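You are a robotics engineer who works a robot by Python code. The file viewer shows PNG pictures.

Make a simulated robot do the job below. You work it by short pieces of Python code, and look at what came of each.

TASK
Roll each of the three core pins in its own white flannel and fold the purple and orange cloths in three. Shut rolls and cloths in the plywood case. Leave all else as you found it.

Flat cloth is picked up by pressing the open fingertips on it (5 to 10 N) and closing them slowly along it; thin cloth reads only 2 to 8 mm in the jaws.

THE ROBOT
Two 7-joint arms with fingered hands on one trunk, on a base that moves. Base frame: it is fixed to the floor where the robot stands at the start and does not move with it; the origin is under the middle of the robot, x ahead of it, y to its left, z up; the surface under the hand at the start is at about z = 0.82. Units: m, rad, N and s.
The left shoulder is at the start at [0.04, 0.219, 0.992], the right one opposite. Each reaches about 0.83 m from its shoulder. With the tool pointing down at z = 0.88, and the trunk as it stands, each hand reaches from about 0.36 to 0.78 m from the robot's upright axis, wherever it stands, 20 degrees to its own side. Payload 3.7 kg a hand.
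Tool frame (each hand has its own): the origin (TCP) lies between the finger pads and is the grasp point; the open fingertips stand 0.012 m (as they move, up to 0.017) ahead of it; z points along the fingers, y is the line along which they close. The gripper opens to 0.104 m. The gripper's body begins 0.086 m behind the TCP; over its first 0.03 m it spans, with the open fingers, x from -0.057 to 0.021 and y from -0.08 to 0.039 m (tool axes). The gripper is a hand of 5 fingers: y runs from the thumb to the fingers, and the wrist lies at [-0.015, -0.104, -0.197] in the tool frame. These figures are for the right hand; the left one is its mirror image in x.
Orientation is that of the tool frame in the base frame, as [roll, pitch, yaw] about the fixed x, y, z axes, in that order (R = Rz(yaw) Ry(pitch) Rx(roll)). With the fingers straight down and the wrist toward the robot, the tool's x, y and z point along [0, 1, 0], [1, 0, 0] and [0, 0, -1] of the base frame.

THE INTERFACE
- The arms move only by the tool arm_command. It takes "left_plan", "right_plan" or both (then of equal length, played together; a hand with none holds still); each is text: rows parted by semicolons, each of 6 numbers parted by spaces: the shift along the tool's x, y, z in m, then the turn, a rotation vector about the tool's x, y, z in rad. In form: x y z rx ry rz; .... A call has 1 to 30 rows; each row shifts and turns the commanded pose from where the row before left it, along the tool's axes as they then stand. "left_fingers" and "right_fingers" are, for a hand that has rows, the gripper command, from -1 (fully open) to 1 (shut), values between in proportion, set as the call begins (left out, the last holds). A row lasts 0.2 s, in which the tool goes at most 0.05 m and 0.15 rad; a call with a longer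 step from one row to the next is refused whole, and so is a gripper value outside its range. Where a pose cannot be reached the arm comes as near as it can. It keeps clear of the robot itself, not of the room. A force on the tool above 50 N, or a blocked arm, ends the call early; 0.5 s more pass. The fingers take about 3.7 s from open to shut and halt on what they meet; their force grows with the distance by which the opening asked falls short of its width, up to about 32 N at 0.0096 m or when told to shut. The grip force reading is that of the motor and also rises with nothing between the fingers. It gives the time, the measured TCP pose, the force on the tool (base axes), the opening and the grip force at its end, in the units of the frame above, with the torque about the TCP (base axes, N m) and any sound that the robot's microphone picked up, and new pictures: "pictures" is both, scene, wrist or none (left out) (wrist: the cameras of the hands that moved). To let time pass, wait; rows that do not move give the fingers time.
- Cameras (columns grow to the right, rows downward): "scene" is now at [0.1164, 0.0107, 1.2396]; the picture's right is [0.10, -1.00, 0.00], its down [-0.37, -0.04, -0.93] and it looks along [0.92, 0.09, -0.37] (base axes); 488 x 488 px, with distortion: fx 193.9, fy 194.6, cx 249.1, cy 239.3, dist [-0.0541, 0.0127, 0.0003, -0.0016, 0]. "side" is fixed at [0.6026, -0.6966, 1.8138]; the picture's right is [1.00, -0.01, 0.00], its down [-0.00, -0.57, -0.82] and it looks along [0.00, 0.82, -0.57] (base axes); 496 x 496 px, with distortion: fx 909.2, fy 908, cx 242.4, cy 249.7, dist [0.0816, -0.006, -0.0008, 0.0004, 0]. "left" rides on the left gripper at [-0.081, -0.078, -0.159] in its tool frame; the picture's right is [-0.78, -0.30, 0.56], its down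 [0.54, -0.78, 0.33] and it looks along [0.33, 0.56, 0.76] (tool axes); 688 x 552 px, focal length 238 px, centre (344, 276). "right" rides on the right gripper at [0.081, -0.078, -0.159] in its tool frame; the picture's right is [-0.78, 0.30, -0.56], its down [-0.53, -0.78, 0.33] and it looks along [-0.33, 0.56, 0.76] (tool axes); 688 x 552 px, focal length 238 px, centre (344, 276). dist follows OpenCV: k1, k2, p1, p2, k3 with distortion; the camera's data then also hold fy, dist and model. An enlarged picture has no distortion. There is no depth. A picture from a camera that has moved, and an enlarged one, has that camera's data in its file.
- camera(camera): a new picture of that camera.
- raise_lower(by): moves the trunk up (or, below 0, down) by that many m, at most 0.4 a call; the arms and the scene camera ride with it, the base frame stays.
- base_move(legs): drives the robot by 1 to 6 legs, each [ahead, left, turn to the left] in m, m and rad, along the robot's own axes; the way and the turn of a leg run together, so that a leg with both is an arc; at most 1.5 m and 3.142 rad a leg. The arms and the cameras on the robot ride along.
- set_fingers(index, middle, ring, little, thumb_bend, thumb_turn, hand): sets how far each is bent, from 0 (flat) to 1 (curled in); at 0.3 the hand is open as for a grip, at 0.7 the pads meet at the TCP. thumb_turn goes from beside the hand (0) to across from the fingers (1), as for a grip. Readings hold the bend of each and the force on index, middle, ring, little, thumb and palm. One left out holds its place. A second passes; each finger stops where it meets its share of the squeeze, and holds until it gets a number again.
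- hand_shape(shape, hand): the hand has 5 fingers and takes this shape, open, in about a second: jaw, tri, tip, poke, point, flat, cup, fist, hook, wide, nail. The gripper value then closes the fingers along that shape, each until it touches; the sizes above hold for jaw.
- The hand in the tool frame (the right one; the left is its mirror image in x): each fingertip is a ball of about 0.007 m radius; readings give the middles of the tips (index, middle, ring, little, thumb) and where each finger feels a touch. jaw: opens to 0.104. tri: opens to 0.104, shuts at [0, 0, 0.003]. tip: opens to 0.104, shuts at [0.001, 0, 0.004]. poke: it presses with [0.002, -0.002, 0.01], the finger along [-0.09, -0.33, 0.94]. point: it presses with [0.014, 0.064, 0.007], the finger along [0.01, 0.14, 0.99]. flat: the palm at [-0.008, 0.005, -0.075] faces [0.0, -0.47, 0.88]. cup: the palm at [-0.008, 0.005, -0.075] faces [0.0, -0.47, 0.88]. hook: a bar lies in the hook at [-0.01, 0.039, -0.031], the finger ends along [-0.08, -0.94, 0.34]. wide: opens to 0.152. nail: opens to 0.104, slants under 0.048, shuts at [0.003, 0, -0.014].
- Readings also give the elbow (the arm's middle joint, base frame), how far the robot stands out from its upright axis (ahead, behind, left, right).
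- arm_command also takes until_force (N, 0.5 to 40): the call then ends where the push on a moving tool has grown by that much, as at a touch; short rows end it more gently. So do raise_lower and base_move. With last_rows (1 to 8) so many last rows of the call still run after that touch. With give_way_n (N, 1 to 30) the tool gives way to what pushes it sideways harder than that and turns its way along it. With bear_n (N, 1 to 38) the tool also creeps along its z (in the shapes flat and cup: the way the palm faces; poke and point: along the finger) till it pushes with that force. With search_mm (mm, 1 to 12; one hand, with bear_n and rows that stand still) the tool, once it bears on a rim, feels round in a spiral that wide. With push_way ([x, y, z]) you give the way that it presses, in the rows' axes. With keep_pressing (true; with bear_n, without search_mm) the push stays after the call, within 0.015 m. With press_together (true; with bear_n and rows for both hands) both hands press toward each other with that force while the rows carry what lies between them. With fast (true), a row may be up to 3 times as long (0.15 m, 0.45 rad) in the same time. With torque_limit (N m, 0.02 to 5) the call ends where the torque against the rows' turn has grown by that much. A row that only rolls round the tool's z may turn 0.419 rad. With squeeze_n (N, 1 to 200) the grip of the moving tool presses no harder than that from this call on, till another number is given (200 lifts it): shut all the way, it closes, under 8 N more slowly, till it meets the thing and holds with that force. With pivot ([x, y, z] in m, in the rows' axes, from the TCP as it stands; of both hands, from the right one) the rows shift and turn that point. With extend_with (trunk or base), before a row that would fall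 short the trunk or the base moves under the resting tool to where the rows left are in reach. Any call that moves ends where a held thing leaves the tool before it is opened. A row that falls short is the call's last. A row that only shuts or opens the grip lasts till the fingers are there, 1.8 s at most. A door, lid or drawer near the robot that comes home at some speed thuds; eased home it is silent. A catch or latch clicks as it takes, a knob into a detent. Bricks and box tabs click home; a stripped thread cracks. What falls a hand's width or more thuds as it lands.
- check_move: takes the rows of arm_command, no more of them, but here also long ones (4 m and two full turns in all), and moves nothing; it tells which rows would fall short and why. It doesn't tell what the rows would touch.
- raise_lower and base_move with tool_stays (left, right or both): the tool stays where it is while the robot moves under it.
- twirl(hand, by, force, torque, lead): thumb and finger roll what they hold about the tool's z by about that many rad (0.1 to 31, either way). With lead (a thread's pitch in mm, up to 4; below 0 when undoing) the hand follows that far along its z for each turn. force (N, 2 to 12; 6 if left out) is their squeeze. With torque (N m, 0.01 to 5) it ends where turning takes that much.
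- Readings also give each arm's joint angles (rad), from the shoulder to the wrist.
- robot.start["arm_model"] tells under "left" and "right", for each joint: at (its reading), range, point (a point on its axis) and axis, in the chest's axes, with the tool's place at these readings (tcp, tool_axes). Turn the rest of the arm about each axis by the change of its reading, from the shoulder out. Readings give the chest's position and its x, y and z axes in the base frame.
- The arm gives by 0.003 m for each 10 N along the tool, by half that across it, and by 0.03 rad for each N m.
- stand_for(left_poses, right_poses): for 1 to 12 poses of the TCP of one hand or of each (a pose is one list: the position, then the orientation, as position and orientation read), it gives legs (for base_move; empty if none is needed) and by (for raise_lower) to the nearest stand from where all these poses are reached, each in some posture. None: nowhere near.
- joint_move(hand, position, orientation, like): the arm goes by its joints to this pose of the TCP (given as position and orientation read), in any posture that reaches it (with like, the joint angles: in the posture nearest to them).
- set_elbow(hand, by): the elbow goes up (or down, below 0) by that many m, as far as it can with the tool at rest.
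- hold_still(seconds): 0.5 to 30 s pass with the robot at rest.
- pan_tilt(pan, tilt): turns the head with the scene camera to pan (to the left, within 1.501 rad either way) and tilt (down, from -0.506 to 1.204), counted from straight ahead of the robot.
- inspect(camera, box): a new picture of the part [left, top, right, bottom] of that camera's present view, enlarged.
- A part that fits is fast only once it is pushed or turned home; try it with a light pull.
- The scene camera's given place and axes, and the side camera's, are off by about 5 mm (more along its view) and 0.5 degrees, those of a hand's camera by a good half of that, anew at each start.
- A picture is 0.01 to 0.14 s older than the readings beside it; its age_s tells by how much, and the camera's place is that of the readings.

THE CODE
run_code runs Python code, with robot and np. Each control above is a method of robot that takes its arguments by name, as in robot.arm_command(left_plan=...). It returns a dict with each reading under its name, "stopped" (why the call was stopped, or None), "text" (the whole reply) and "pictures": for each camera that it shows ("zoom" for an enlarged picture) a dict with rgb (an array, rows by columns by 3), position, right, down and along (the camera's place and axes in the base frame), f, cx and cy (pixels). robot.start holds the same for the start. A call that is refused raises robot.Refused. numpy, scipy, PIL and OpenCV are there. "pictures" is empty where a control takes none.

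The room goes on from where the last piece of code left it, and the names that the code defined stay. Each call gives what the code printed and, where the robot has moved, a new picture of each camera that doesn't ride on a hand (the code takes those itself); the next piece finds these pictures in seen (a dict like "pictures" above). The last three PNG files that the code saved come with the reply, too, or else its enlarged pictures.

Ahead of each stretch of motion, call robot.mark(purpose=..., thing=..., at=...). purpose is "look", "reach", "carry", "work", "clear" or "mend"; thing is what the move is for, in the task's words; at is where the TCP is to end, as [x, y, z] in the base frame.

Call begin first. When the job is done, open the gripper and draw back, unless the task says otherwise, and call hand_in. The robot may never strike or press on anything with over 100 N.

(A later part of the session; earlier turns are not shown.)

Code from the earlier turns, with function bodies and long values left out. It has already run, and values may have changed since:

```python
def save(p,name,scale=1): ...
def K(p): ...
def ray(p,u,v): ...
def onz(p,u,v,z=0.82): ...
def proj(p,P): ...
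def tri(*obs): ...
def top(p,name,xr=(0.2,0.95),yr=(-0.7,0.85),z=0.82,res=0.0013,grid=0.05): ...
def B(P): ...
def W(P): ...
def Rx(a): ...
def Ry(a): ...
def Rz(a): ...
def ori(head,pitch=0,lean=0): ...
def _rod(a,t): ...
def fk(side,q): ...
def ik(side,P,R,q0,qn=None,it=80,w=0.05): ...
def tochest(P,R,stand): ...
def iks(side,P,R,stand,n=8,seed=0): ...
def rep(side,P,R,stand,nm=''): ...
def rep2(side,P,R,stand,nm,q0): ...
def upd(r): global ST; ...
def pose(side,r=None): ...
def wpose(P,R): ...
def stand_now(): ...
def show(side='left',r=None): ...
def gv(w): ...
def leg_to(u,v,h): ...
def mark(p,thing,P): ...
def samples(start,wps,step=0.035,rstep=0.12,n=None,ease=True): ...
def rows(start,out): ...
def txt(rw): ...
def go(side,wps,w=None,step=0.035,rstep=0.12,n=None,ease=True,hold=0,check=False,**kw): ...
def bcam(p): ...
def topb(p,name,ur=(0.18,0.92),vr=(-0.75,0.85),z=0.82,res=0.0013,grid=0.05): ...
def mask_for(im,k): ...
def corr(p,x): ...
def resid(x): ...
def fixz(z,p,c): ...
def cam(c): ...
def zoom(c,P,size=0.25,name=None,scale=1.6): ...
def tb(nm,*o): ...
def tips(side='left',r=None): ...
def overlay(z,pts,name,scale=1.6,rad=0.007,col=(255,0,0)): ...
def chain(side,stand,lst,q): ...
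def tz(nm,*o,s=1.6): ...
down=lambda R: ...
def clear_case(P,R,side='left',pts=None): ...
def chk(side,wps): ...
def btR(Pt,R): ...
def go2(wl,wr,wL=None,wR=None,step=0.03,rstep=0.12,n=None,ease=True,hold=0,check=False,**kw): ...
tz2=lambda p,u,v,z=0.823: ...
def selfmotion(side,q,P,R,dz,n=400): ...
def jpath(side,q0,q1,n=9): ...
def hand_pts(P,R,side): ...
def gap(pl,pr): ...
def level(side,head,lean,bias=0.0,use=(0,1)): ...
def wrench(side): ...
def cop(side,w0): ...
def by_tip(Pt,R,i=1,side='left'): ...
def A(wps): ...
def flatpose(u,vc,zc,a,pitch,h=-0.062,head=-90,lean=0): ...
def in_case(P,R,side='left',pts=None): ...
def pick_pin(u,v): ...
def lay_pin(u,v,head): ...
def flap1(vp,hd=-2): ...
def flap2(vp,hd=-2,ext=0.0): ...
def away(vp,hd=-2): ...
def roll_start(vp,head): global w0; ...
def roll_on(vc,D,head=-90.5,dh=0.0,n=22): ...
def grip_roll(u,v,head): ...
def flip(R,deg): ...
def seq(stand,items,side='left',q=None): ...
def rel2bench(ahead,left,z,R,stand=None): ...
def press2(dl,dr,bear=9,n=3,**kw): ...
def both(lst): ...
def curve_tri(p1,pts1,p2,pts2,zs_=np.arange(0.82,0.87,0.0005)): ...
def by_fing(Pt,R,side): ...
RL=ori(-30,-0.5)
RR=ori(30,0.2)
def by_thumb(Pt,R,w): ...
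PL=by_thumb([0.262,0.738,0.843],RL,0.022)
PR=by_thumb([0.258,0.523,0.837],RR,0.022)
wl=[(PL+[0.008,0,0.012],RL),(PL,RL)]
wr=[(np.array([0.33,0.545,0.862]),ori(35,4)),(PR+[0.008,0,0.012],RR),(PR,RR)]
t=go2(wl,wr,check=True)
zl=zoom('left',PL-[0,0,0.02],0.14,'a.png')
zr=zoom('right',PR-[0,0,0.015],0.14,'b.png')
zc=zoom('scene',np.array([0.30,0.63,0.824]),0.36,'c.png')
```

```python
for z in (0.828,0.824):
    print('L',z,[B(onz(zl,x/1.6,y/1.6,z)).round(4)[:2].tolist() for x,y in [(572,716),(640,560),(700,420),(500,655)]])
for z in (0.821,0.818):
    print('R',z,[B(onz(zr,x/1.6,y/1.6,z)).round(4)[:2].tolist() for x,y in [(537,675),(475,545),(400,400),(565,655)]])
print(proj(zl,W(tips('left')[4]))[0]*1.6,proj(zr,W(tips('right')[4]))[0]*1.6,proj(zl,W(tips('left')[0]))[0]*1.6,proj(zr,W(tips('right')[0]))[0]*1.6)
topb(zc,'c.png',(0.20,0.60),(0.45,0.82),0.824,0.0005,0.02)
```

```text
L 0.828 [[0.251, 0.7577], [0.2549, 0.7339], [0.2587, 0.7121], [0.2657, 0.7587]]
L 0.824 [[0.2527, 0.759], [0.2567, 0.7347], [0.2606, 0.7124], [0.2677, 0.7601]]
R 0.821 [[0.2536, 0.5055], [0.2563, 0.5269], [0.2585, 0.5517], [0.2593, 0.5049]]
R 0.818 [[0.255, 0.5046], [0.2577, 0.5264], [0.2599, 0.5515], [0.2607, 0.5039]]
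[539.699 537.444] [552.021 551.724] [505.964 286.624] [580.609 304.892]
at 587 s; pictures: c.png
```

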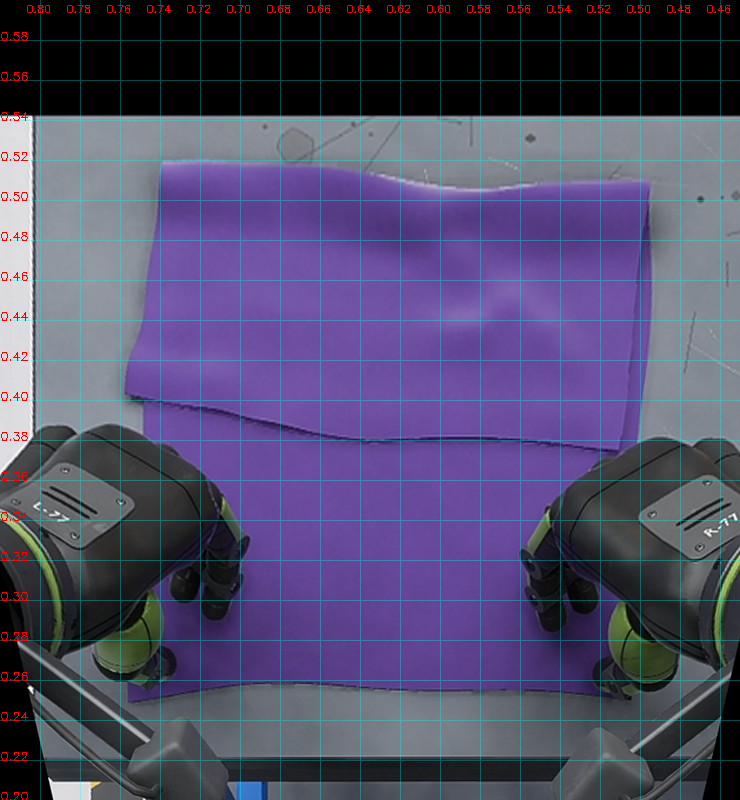

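```python
wl0=wrench('left');wr0=wrench('right')
PL,_=pose('left');PR,_=pose('right')
r=go2([(PL+[-0.003,0.002,-0.005],RL),(PL+[-0.003,0.002,-0.014],RL)],[(PR+[0.0015,-0.002,-0.005],RR),(PR+[0.0015,-0.002,-0.014],RR)],n=4,ease=False,until_force=2.5)
r=press2(0,0,bear=9,n=4)
zl=zoom('left',PL-[0,0,0.02],0.14,'a.png');zr=zoom('right',PR-[0,0,0.015],0.14,'b.png')
```

```text
left t 588.4 stop: stopped in row 4 (right hand): the force on the tool changed by as much as was asked; the commanded pose now lies on the row's line, as far along as the tool got P [0.276 0.73  0.838] y [ 0.865 -0.502  0.013] z [ 0.011 -0.006 -1.   ] F [-0.5  0.4  0.1] w 0.0229 g 0.1 ff [0.0, 0.0, 0.0, 0.1, 0.1, 0.1]
    q [ 0.34  0.78 -0.9   2.46  0.37 -1.4   0.69] elbow [0.088 1.058 0.951] stand [-0.043  0.628  0.001  1.17 ]
     ["left joints allow a turn about the tool's z of: [4.363, -1.222]", "right joints allow a turn about the tool's z of: [1.222, -4.363]", "stopped in row 4 (right hand): the force on the tool changed by as much as was asked; the commanded pose now lies on the row's line, as far along as the tool got"]
right t 588.4 stop: stopped in row 4 (right hand): the force on the tool changed by as much as was asked; the commanded pose now lies on the row's line, as far along as the tool got P [0.276 0.531 0.832] y [ 0.867  0.498 -0.002] z [ 0.001 -0.004 -1.   ] F [ 0.1 -0.2  0.6] w 0.0229 g 0.1 ff [0.0, 0.0, 0.0, 0.0, 0.0, 0.0]
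    q [ 0.39  0.78 -0.96  2.45  0.36 -1.4   0.73] elbow [0.099 0.199 0.954] stand [-0.043  0.628  0.001  1.17 ]
     ["left joints allow a turn about the tool's z of: [4.363, -1.222]", "right joints allow a turn about the tool's z of: [1.222, -4.363]", "stopped in row 4 (right hand): the force on the tool changed by as much as was asked; the commanded pose now lies on the row's line, as far along as the tool got"]
left t 589.9 stop: None P [0.275 0.73  0.836] y [ 0.865 -0.502  0.014] z [ 0.013 -0.005 -1.   ] F [-1.1  0.2 10.1] w 0.0221 g 0.1 ff [0.1, 0.1, 0.1, 0.0, 0.5, 0.1]
    q [ 0.34  0.78 -0.9   2.46  0.36 -1.39  0.68] elbow [0.087 1.058 0.951] stand [-0.043  0.628  0.001  1.17 ]
     ["left joints allow a turn about the tool's z of: [4.363, -1.222]", "right joints allow a turn about the tool's z of: [1.222, -4.363]"]
right t 589.9 stop: None P [0.275 0.53  0.832] y [ 0.867  0.498 -0.001] z [ 0.001 -0.004 -1.   ] F [-0.6 -0.3  9. ] w 0.0208 g 0.1 ff [0.0, 0.0, 0.1, 0.0, 0.3, 0.0]
    q [ 0.39  0.78 -0.96  2.44  0.36 -1.4   0.73] elbow [0.098 0.199 0.954] stand [-0.043  0.628  0.001  1.17 ]
     ["left joints allow a turn about the tool's z of: [4.363, -1.222]", "right joints allow a turn about the tool's z of: [1.222, -4.363]"]
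('F', array([-0.6, -0.1, 10. ]), 'cop(tool x,y)', array([ 0.003, -0.017])) ('F', array([-0.4, -0.1,  9. ]), 'cop(tool x,y)', array([ 0.002, -0.022]))
at 590 s; pictures: scene, side, a.png, b.png
```

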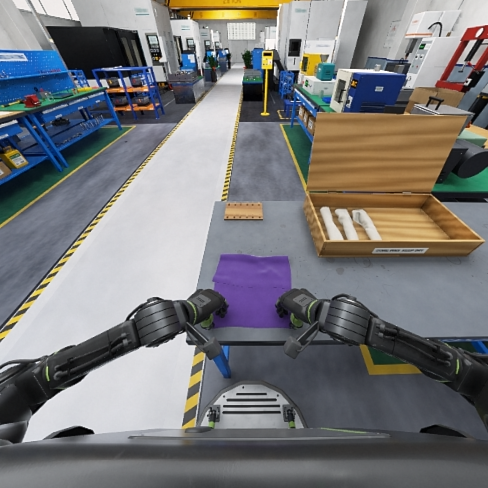

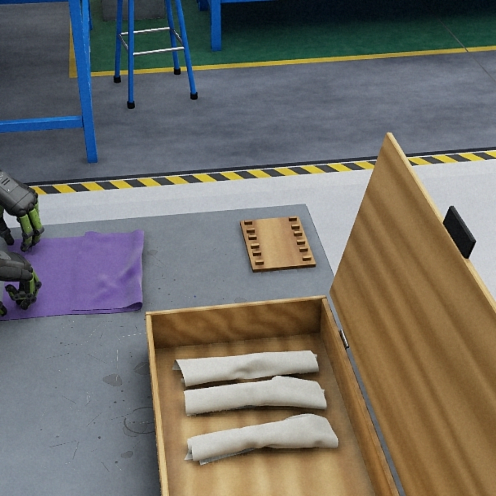

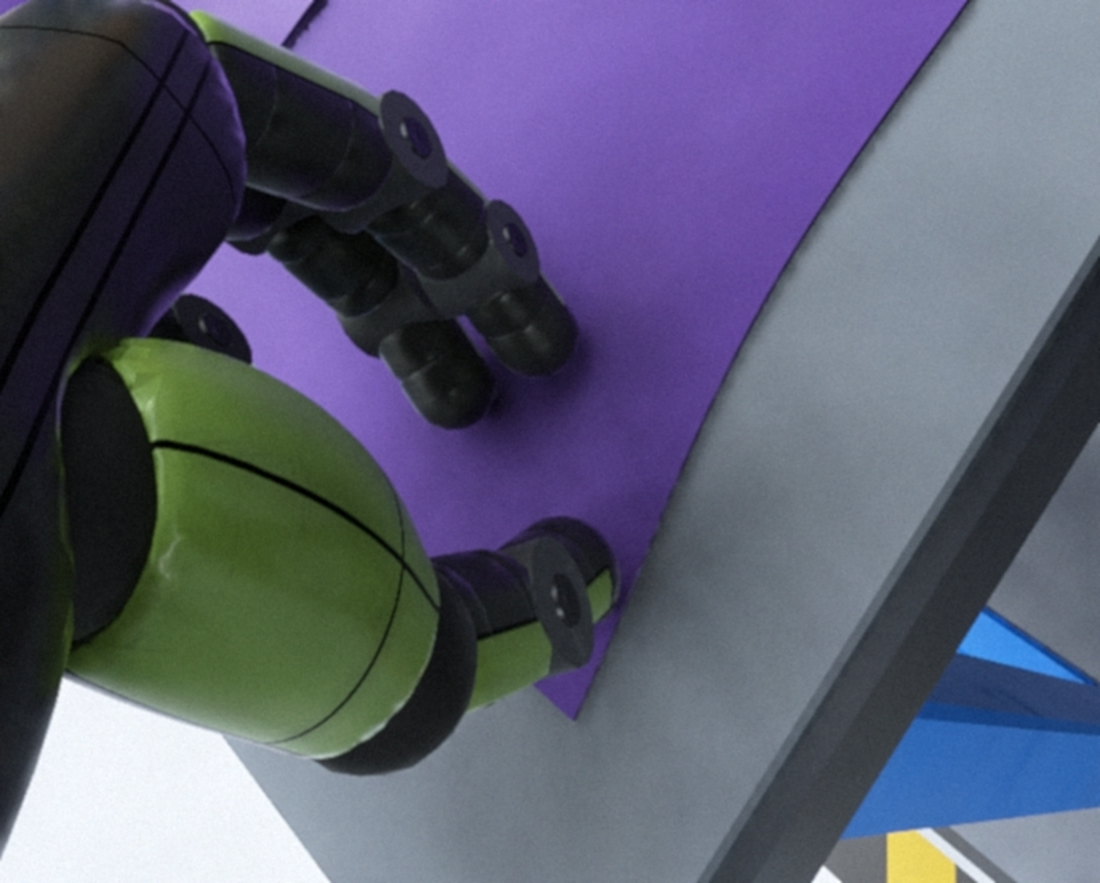

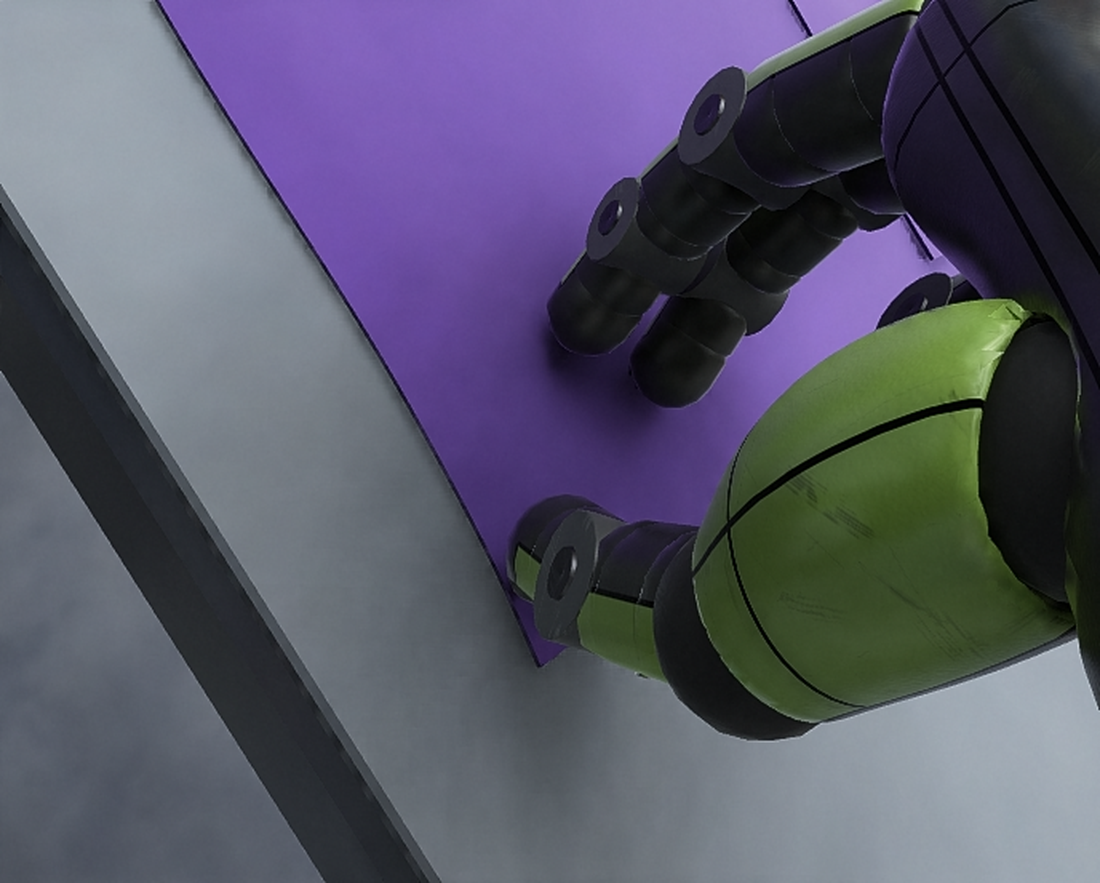

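```python
mark('work','purple cloth near corners',PL)
r=press2(0.9,1.1,bear=9)
```

```text
left t 591.2 stop: None P [0.276 0.73  0.836] y [ 0.868 -0.496  0.004] z [ 0.002 -0.004 -1.   ] F [ 0.1 -0.3  9.1] w 0.0222 g 0.1 ff [0.0, 0.0, 0.0, 0.0, 0.1, 0.0]
    q [ 0.34  0.77 -0.9   2.45  0.37 -1.41  0.69] elbow [0.088 1.056 0.949] stand [-0.043  0.628  0.001  1.17 ]
     ["left joints allow a turn about the tool's z of: [4.363, -1.222]", "right joints allow a turn about the tool's z of: [1.222, -4.363]"]
right t 591.2 stop: None P [0.276 0.531 0.832] y [ 0.866  0.5   -0.013] z [-0.007 -0.012 -1.   ] F [-0.   0.5  7.9] w 0.0223 g 0.0 ff [0.1, 0.0, 0.0, 0.0, 0.0, 0.0]
    q [ 0.4   0.76 -0.96  2.44  0.37 -1.42  0.72] elbow [0.101 0.202 0.953] stand [-0.043  0.628  0.001  1.17 ]
     ["left joints allow a turn about the tool's z of: [4.363, -1.222]", "right joints allow a turn about the tool's z of: [1.222, -4.363]"]
('F', array([ 0.5, -0.6,  9. ]), 'cop(tool x,y)', array([-0.002,  0.008])) ('F', array([0.1, 0.7, 7.9]), 'cop(tool x,y)', array([0.009, 0.01 ]))
at 591 s; pictures: scene, side
```

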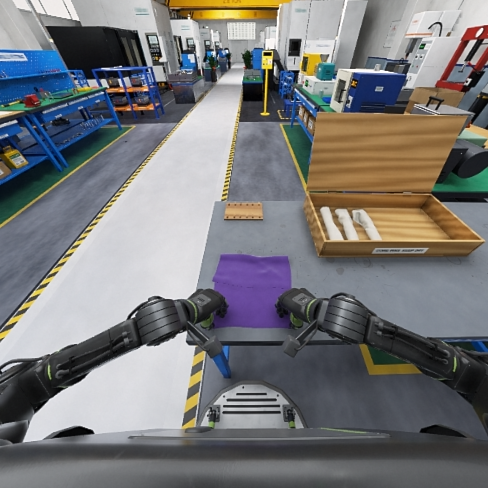

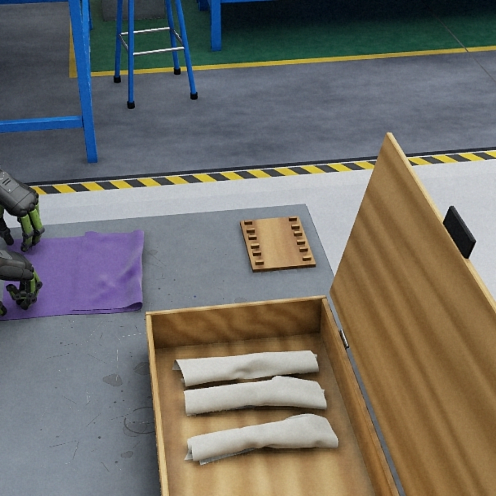

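```python
r=press2(-0.2,-0.25,bear=9.5,n=8,left_fingers=1,right_fingers=1,squeeze_n=10)
print(tips('left').round(4),tips('right').round(4))
zl=zoom('left',PL-[0,0,0.015],0.14,'a.png');zr=zoom('right',PR-[0,0,0.015],0.14,'b.png')
zc=zoom('scene',np.array([0.38,0.63,0.824]),0.42)
topb(zc,'c.png',(0.20,0.60),(0.45,0.82),0.824,0.0005,0.02)
```

```text
left t 593.5 stop: None P [0.276 0.729 0.835] y [ 0.868 -0.496  0.006] z [ 0.002 -0.007 -1.   ] F [-0.9 -1.4 11. ] w 0.0 g 10.0 ff [0.1, 0.1, 0.0, 0.0, 0.0, 0.1]
    q [ 0.34  0.76 -0.9   2.45  0.37 -1.4   0.69] elbow [0.087 1.055 0.949] stand [-0.043  0.628  0.001  1.17 ]
     ["left joints allow a turn about the tool's z of: [4.363, -1.222]", "right joints allow a turn about the tool's z of: [1.222, -4.363]"]
right t 593.5 stop: None P [0.276 0.532 0.832] y [ 0.865  0.501 -0.007] z [-0.004 -0.007 -1.   ] F [1.7 2.5 8.5] w 0.0 g 9.7 ff [0.0, 0.0, 0.1, 0.1, 0.0, 0.0]
    q [ 0.39  0.77 -0.96  2.44  0.37 -1.4   0.72] elbow [0.1   0.201 0.954] stand [-0.043  0.628  0.001  1.17 ]
     ["left joints allow a turn about the tool's z of: [4.363, -1.222]", "right joints allow a turn about the tool's z of: [1.222, -4.363]"]
('F', array([-0.4, -1.7, 10.9]), 'cop(tool x,y)', array([-0.008,  0.006])) ('F', array([1.8, 2.7, 8.5]), 'cop(tool x,y)', array([-0.002,  0.   ]))
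[[0.279 0.718 0.832]
 [0.282 0.735 0.833]
 [0.281 0.753 0.897]
 [0.287 0.764 0.903]
 [0.275 0.727 0.834]] [[0.28  0.543 0.829]
 [0.284 0.528 0.827]
 [0.283 0.507 0.895]
 [0.287 0.497 0.902]
 [0.269 0.528 0.829]]
at 593 s; pictures: scene, side, a.png, b.png, c.png
```

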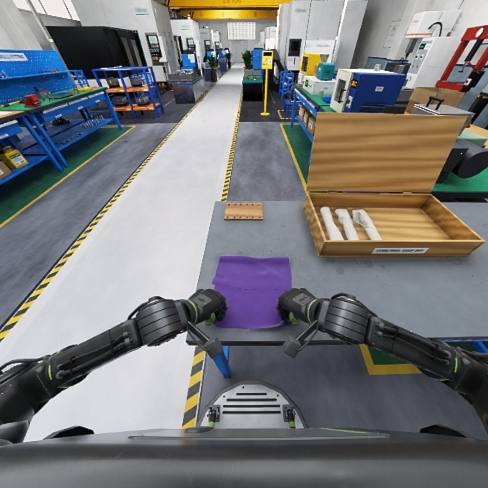

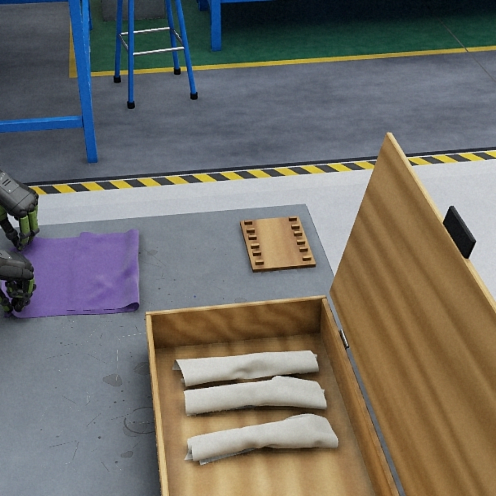

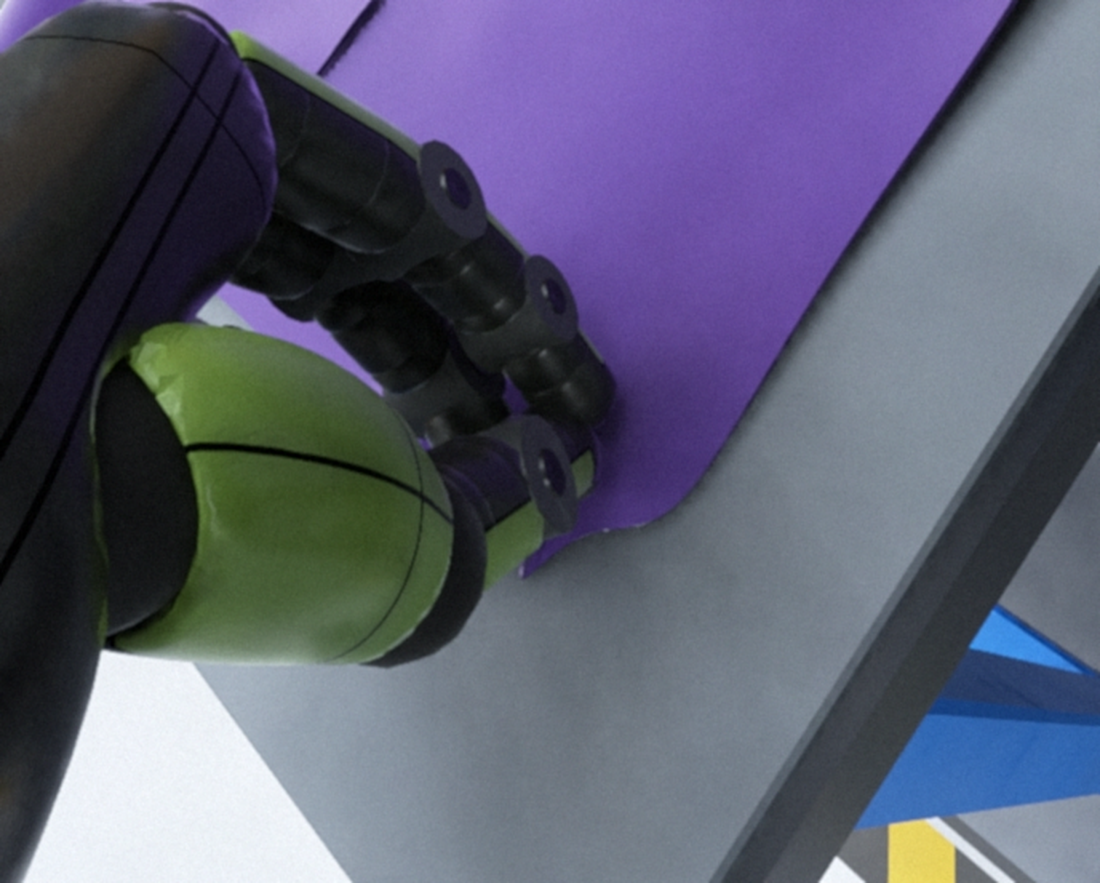

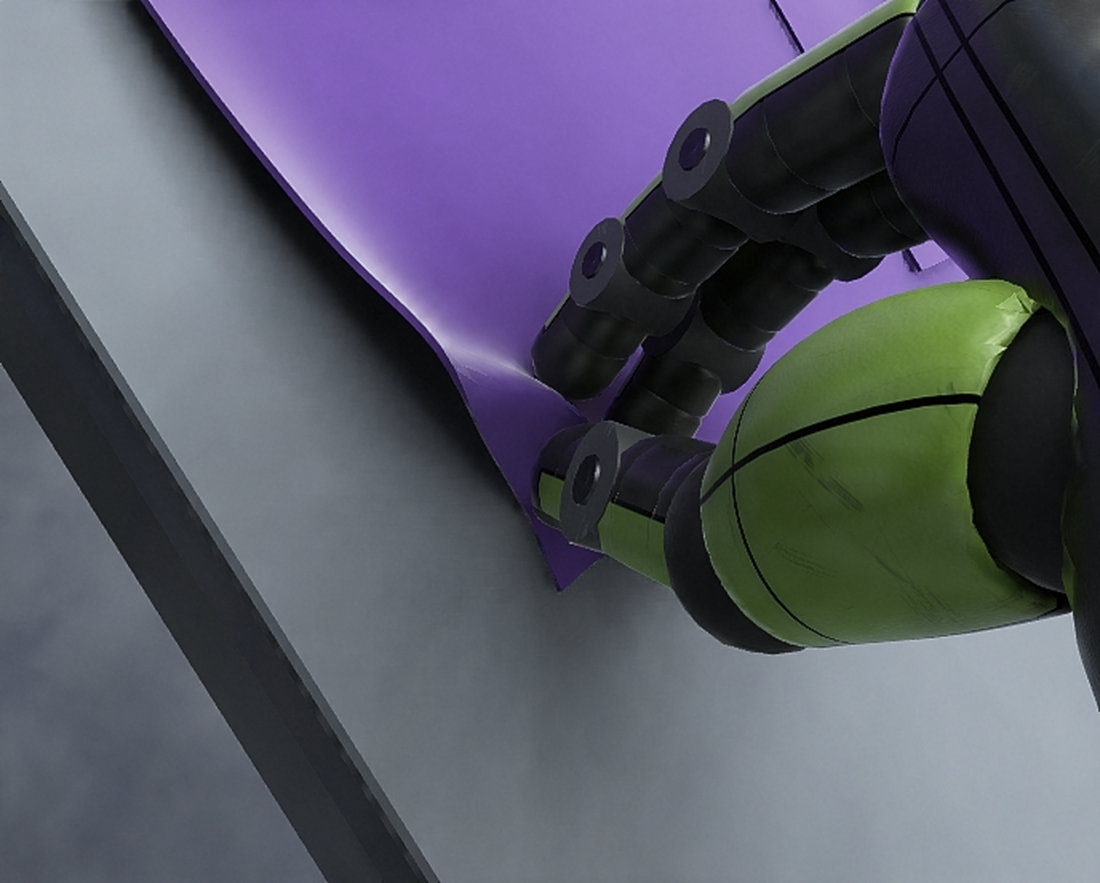

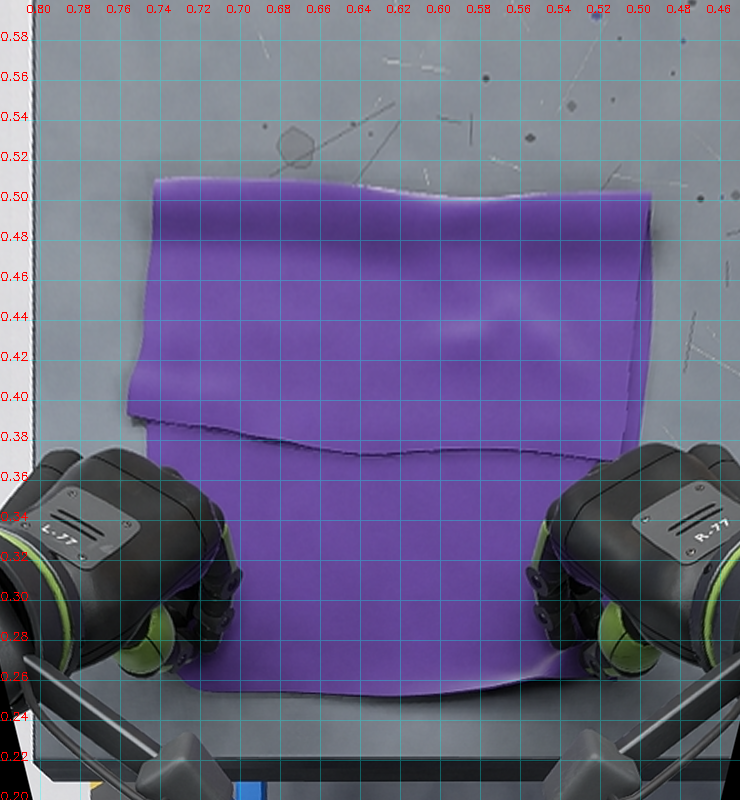

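```python
PL0,RL0=pose('left');PR0,RR0=pose('right')
def both2(lst):
    return [(np.array([ul,PL0[1]+dv,PL0[2]+dz]),flip(RL0,a)) for ul,ur,dz,a,dv in lst],[(np.array([ur,PR0[1]-dv,PR0[2]+dz]),flip(RR0,a)) for ul,ur,dz,a,dv in lst]
wl,wr=both2([(0.281,0.281,0.022,5,0),(0.297,0.297,0.052,12,0)])
mark('work','purple cloth, near third',np.array([0.468,PL0[1],0.851]))
r=go2(wl,wr,step=0.014,ease=False)
zl=zoom('left',pose('left')[0]-[0,0.03,0.02],0.2,'a.png');zr=zoom('right',pose('right')[0]-[0,-0.03,0.02],0.2,'b.png')
zc=zoom('scene',np.array([0.36,0.63,0.84]),0.40,'c.png')
```

```text
left t 595.1 stop: None P [0.297 0.73  0.882] y [ 0.849 -0.496 -0.184] z [-0.213 -0.    -0.977] F [-0.7 -0.2 -0.6] w 0.0 g 10.6 ff [0.1, 0.1, 0.1, 0.0, 0.0, 0.0]
    q [ 0.58  0.68 -0.78  2.34  0.81 -1.64  0.67] elbow [0.149 1.035 0.964] stand [-0.043  0.628  0.001  1.17 ]
     ["left joints allow a turn about the tool's z of: [3.84, -1.92]", "right joints allow a turn about the tool's z of: [1.92, -3.84]"]
right t 595.1 stop: None P [0.298 0.53  0.879] y [ 0.846  0.495 -0.197] z [-0.219 -0.014 -0.976] F [-0.5 -1.2  0.2] w 0.0 g 9.7 ff [0.0, 0.0, 0.0, 0.0, 0.0, 0.0]
    q [ 0.62  0.68 -0.83  2.33  0.82 -1.63  0.7 ] elbow [0.157 0.221 0.97 ] stand [-0.043  0.628  0.001  1.17 ]
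     ["left joints allow a turn about the tool's z of: [3.84, -1.92]", "right joints allow a turn about the tool's z of: [1.92, -3.84]"]
at 595 s; pictures: scene, side, a.png, b.png, c.png
```

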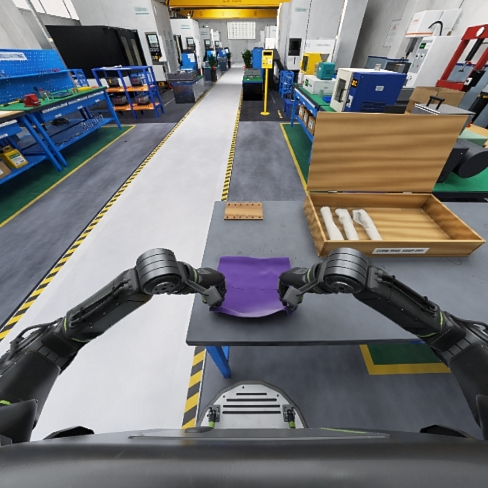

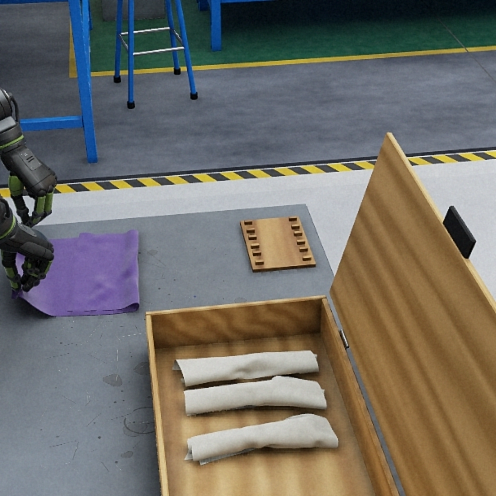

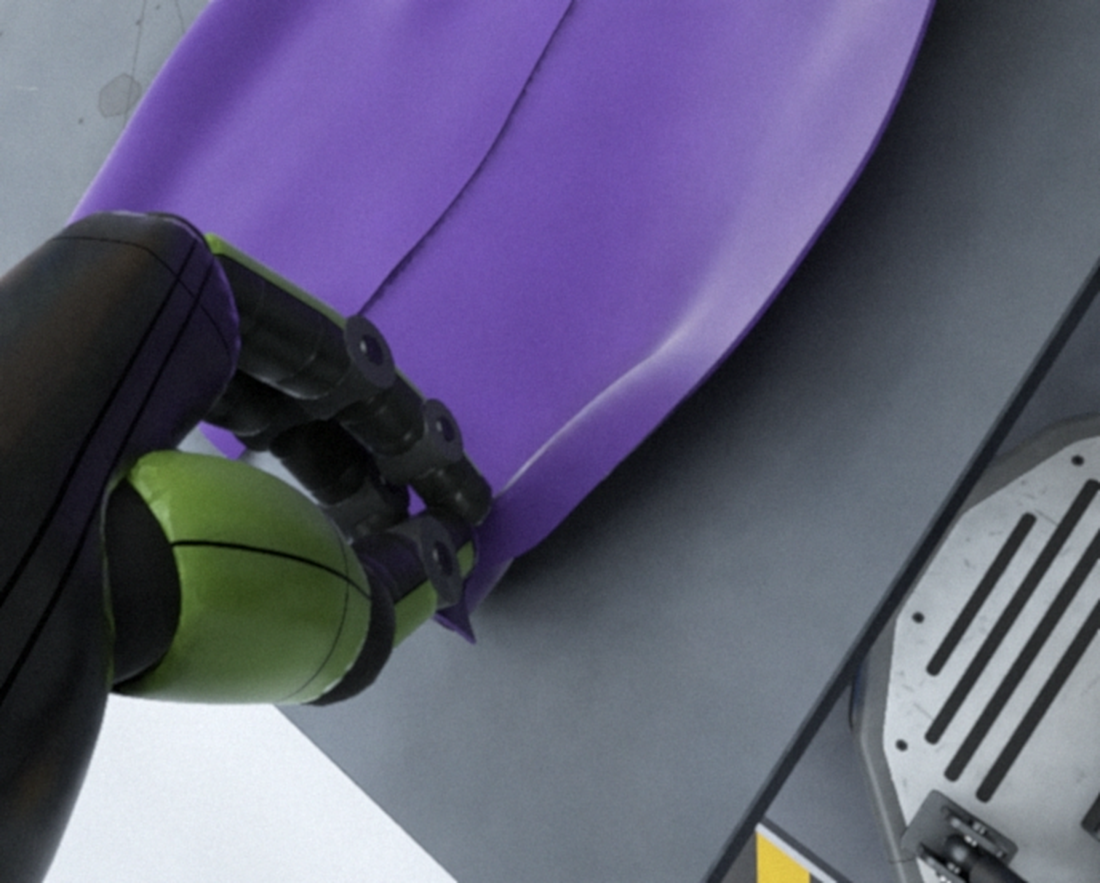

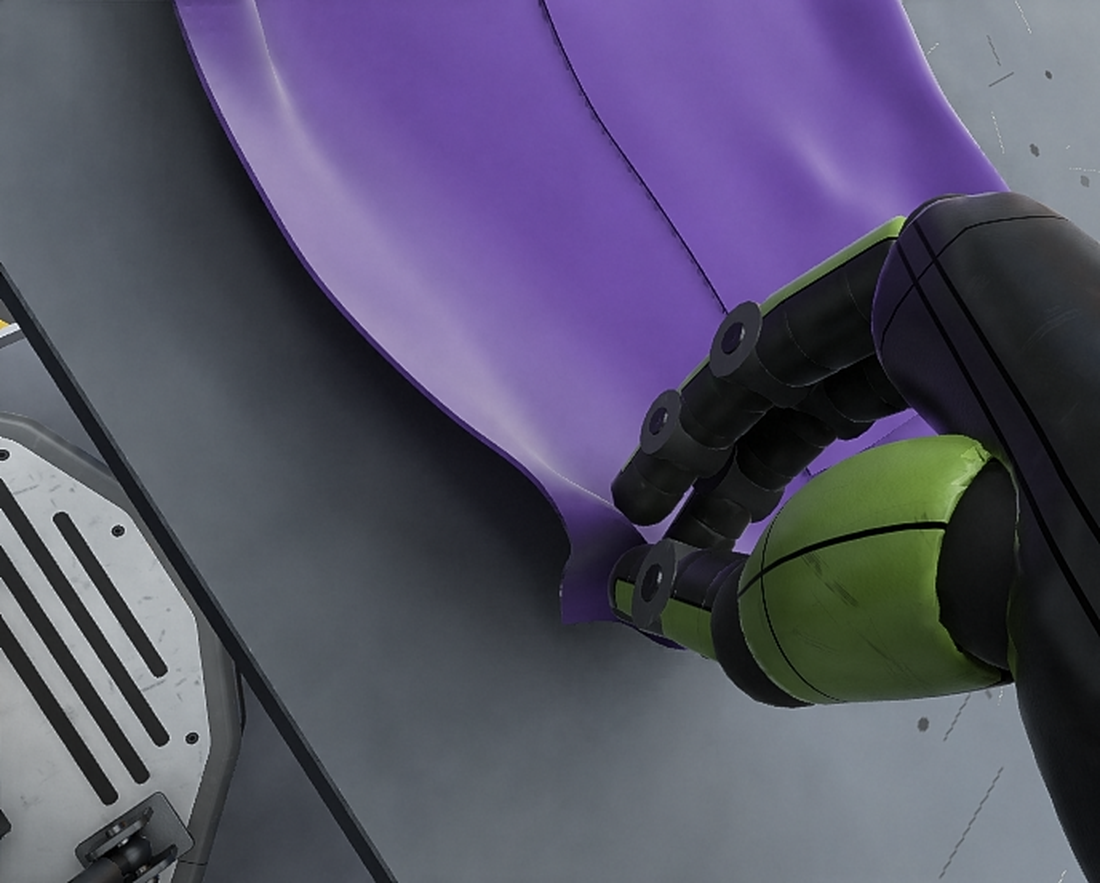

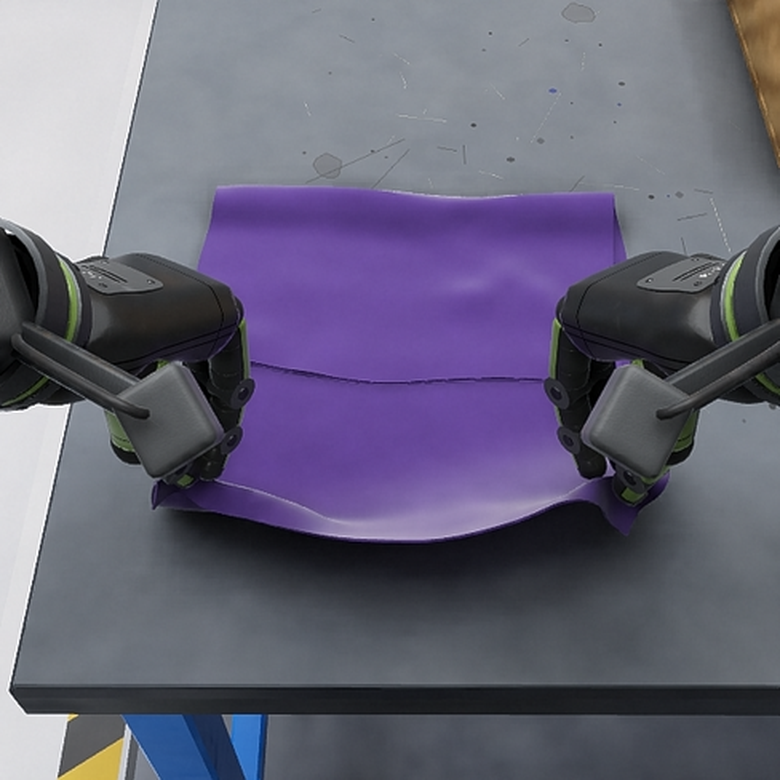

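```python
wl,wr=both2([(0.332,0.331,0.080,22,0.002),(0.378,0.374,0.090,32,0.004),(0.428,0.420,0.073,42,0.004),(0.460,0.450,0.042,48,0.004),(0.468,0.458,0.020,48,0.004)])
print(go2(wl,wr,step=0.016,check=True)[:300])
print([gap(a,b)[0] for a,b in zip(wl,wr)])
r=go2(wl,wr,step=0.016)
zc=zoom('scene',np.array([0.42,0.63,0.824]),0.42)
topb(zc,'a.png',(0.28,0.60),(0.45,0.82),0.826,0.0005,0.02)
zr=zoom('right',pose('right')[0]-[0.01,-0.06,0.0],0.26,'b.png')
zs=zoom('side',np.array([0.44,0.58,0.84]),0.24,'c.png')
```

```text
every row is in reach
left fingertips at the last pose, as now bent (base frame): [[0.359, 0.781, 0.85], [0.358, 0.8, 0.85], [0.408, 0.824, 0.893], [0.413, 0.836, 0.892], [0.357, 0.791, 0.854]]
right fingertips at the last pose, as now bent (base frame): [[0.375, 0.6, 0.847], [0.379, 0.585, 0.841], 
[0.094, 0.098, 0.098, 0.098, 0.098]
left t 598.8 stop: None P [0.469 0.732 0.855] y [ 0.587 -0.497 -0.639] z [-0.738 -0.004 -0.675] F [-0.8 -0.8 -2.1] w 0.0 g 9.3 ff [0.1, 0.0, 0.1, 0.1, 0.1, 0.0]
    q [ 1.12  0.24 -0.92  0.85  1.28 -1.72  0.09] elbow [0.282 0.909 1.045] stand [-0.043  0.628  0.001  1.17 ]
     ["left joints allow a turn about the tool's z of: [0.524, -1.396]", "right joints allow a turn about the tool's z of: [1.396, -0.524]"]
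right t 598.8 stop: None P [0.458 0.528 0.852] y [ 0.573  0.505 -0.645] z [-0.746 -0.005 -0.666] F [-0.4 -3.5 -0.7] w 0.0 g 9.8 ff [0.0, 0.0, 0.0, 0.0, 0.1, 0.0]
    q [ 1.08  0.25 -0.9   0.91  1.27 -1.73  0.12] elbow [0.278 0.346 1.036] stand [-0.043  0.628  0.001  1.17 ]
     ["left joints allow a turn about the tool's z of: [0.524, -1.396]", "right joints allow a turn about the tool's z of: [1.396, -0.524]"]
at 599 s; pictures: scene, side, a.png, b.png, c.png
```

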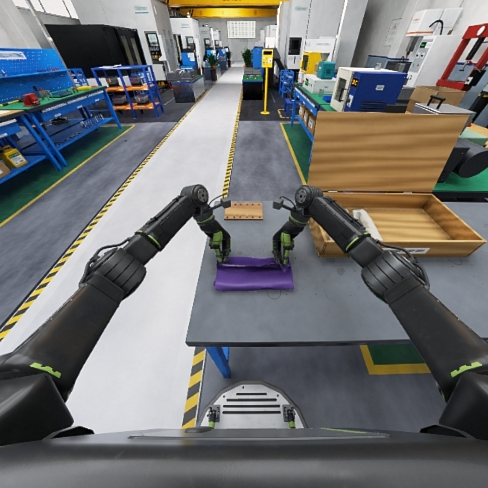

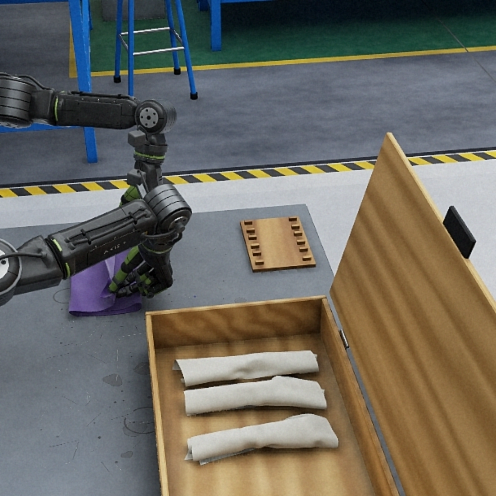

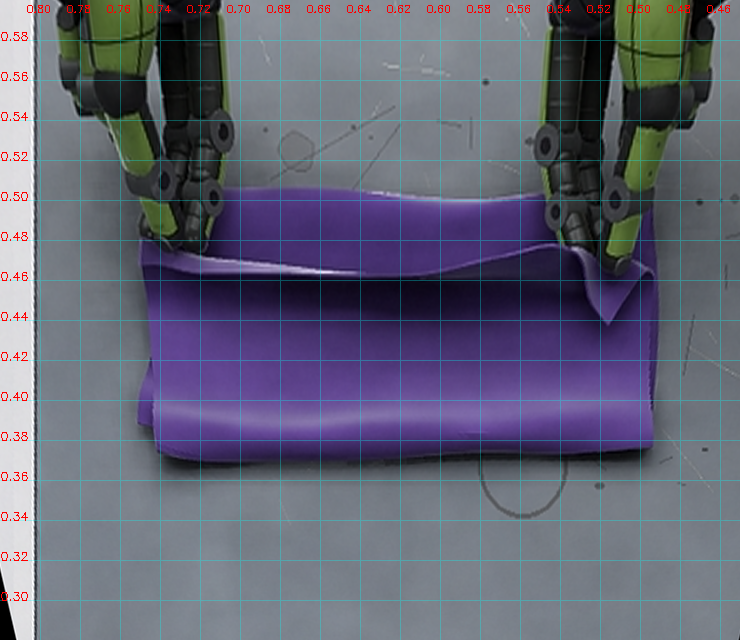

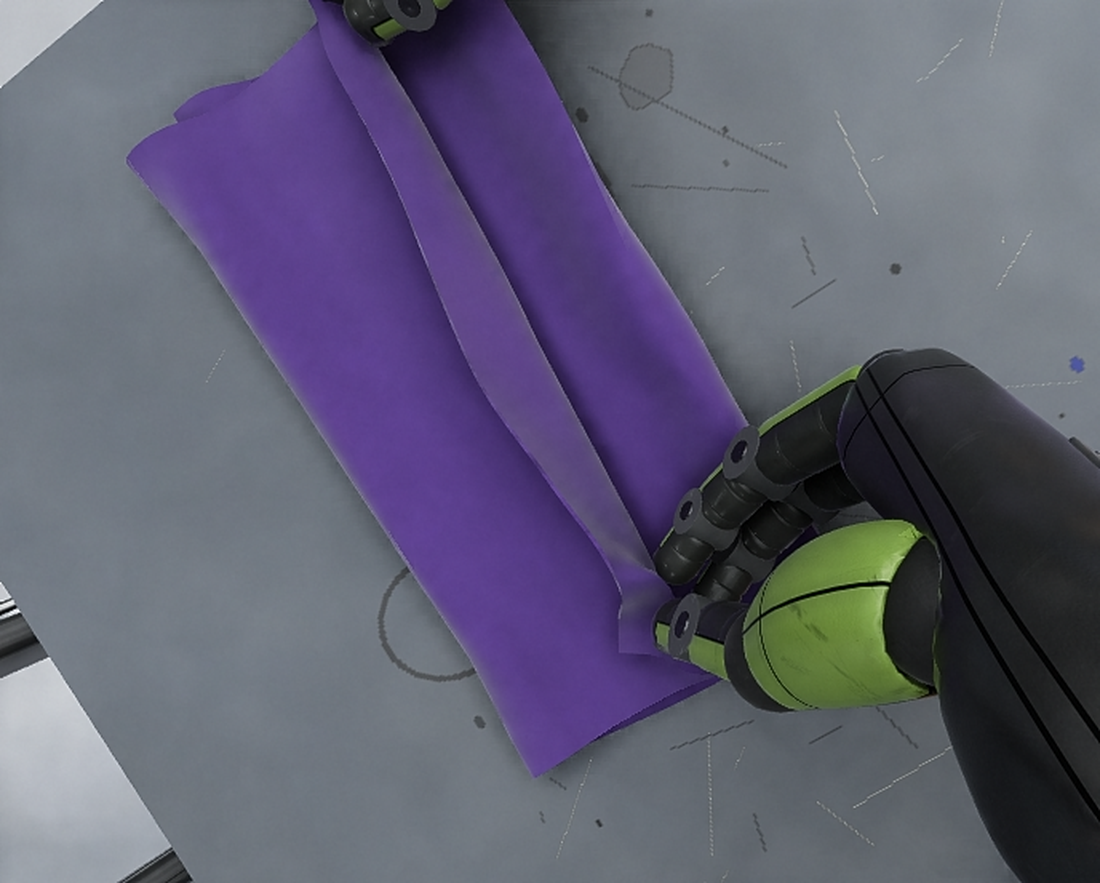

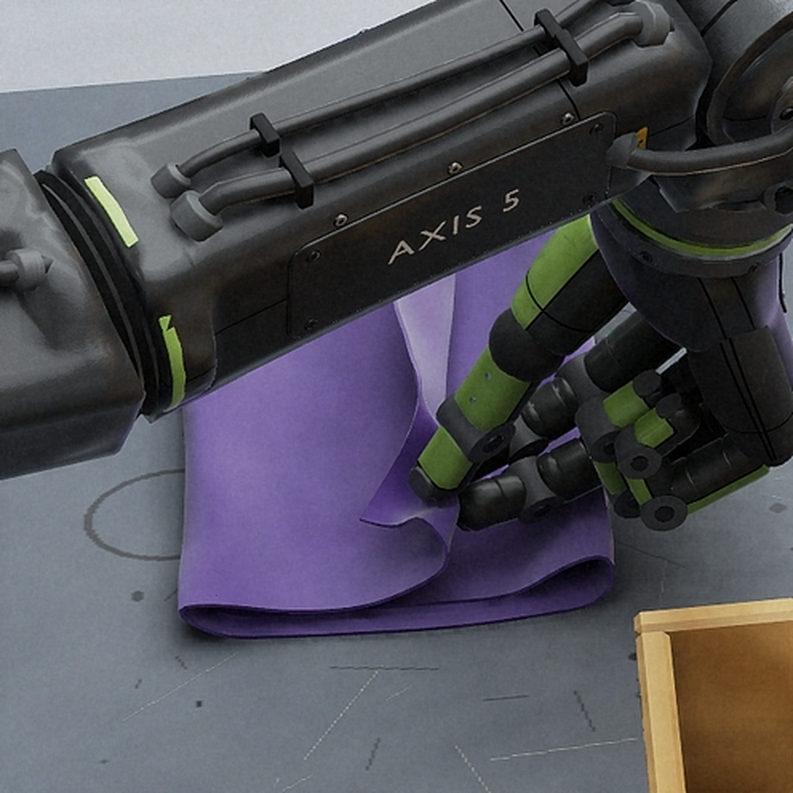

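```python
wl,wr=both2([(0.482,0.472,0.018,42,0.004),(0.505,0.497,0.020,30,0.004),(0.515,0.51,0.045,20,0.004)])
mark('clear','purple cloth, near third',np.array([0.515,0.733,0.88]))
r=go2(wl,wr,wL=0.022,wR=0.022,n=10)
zc=zoom('scene',np.array([0.42,0.63,0.824]),0.36)
topb(zc,'a.png',(0.28,0.60),(0.45,0.82),0.828,0.0005,0.02)
zr=zoom('right',np.array([0.45,0.6,0.83]),0.26,'b.png')
zs=zoom('side',np.array([0.44,0.58,0.84]),0.24,'c.png')
```

```text
left t 601.9 stop: None P [0.515 0.733 0.88 ] y [ 0.818 -0.493 -0.296] z [-0.345 -0.009 -0.939] F [-0.7 -0.3 -1.1] w 0.0215 g 0.1 ff [0.0, 0.0, 0.1, 0.0, 0.0, 0.0]
    q [ 1.05  0.4  -0.9   1.29  1.09 -1.45  0.19] elbow [0.261 0.958 1.034] stand [-0.043  0.628  0.001  1.17 ]
     ["left joints allow a turn about the tool's z of: [1.047, -1.92]", "right joints allow a turn about the tool's z of: [1.92, -1.047]"]
right t 601.9 stop: None P [0.51  0.527 0.878] y [ 0.81   0.502 -0.304] z [-0.348 -0.007 -0.938] F [-0.3 -1.9  0.1] w 0.0232 g 0.0 ff [0.0, 0.0, 0.0, 0.1, 0.1, 0.0]
    q [ 1.04  0.4  -0.88  1.31  1.06 -1.48  0.2 ] elbow [0.261 0.301 1.03 ] stand [-0.043  0.628  0.001  1.17 ]
     ["left joints allow a turn about the tool's z of: [1.047, -1.92]", "right joints allow a turn about the tool's z of: [1.92, -1.047]"]
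at 602 s; pictures: scene, side, a.png, b.png, c.png
```

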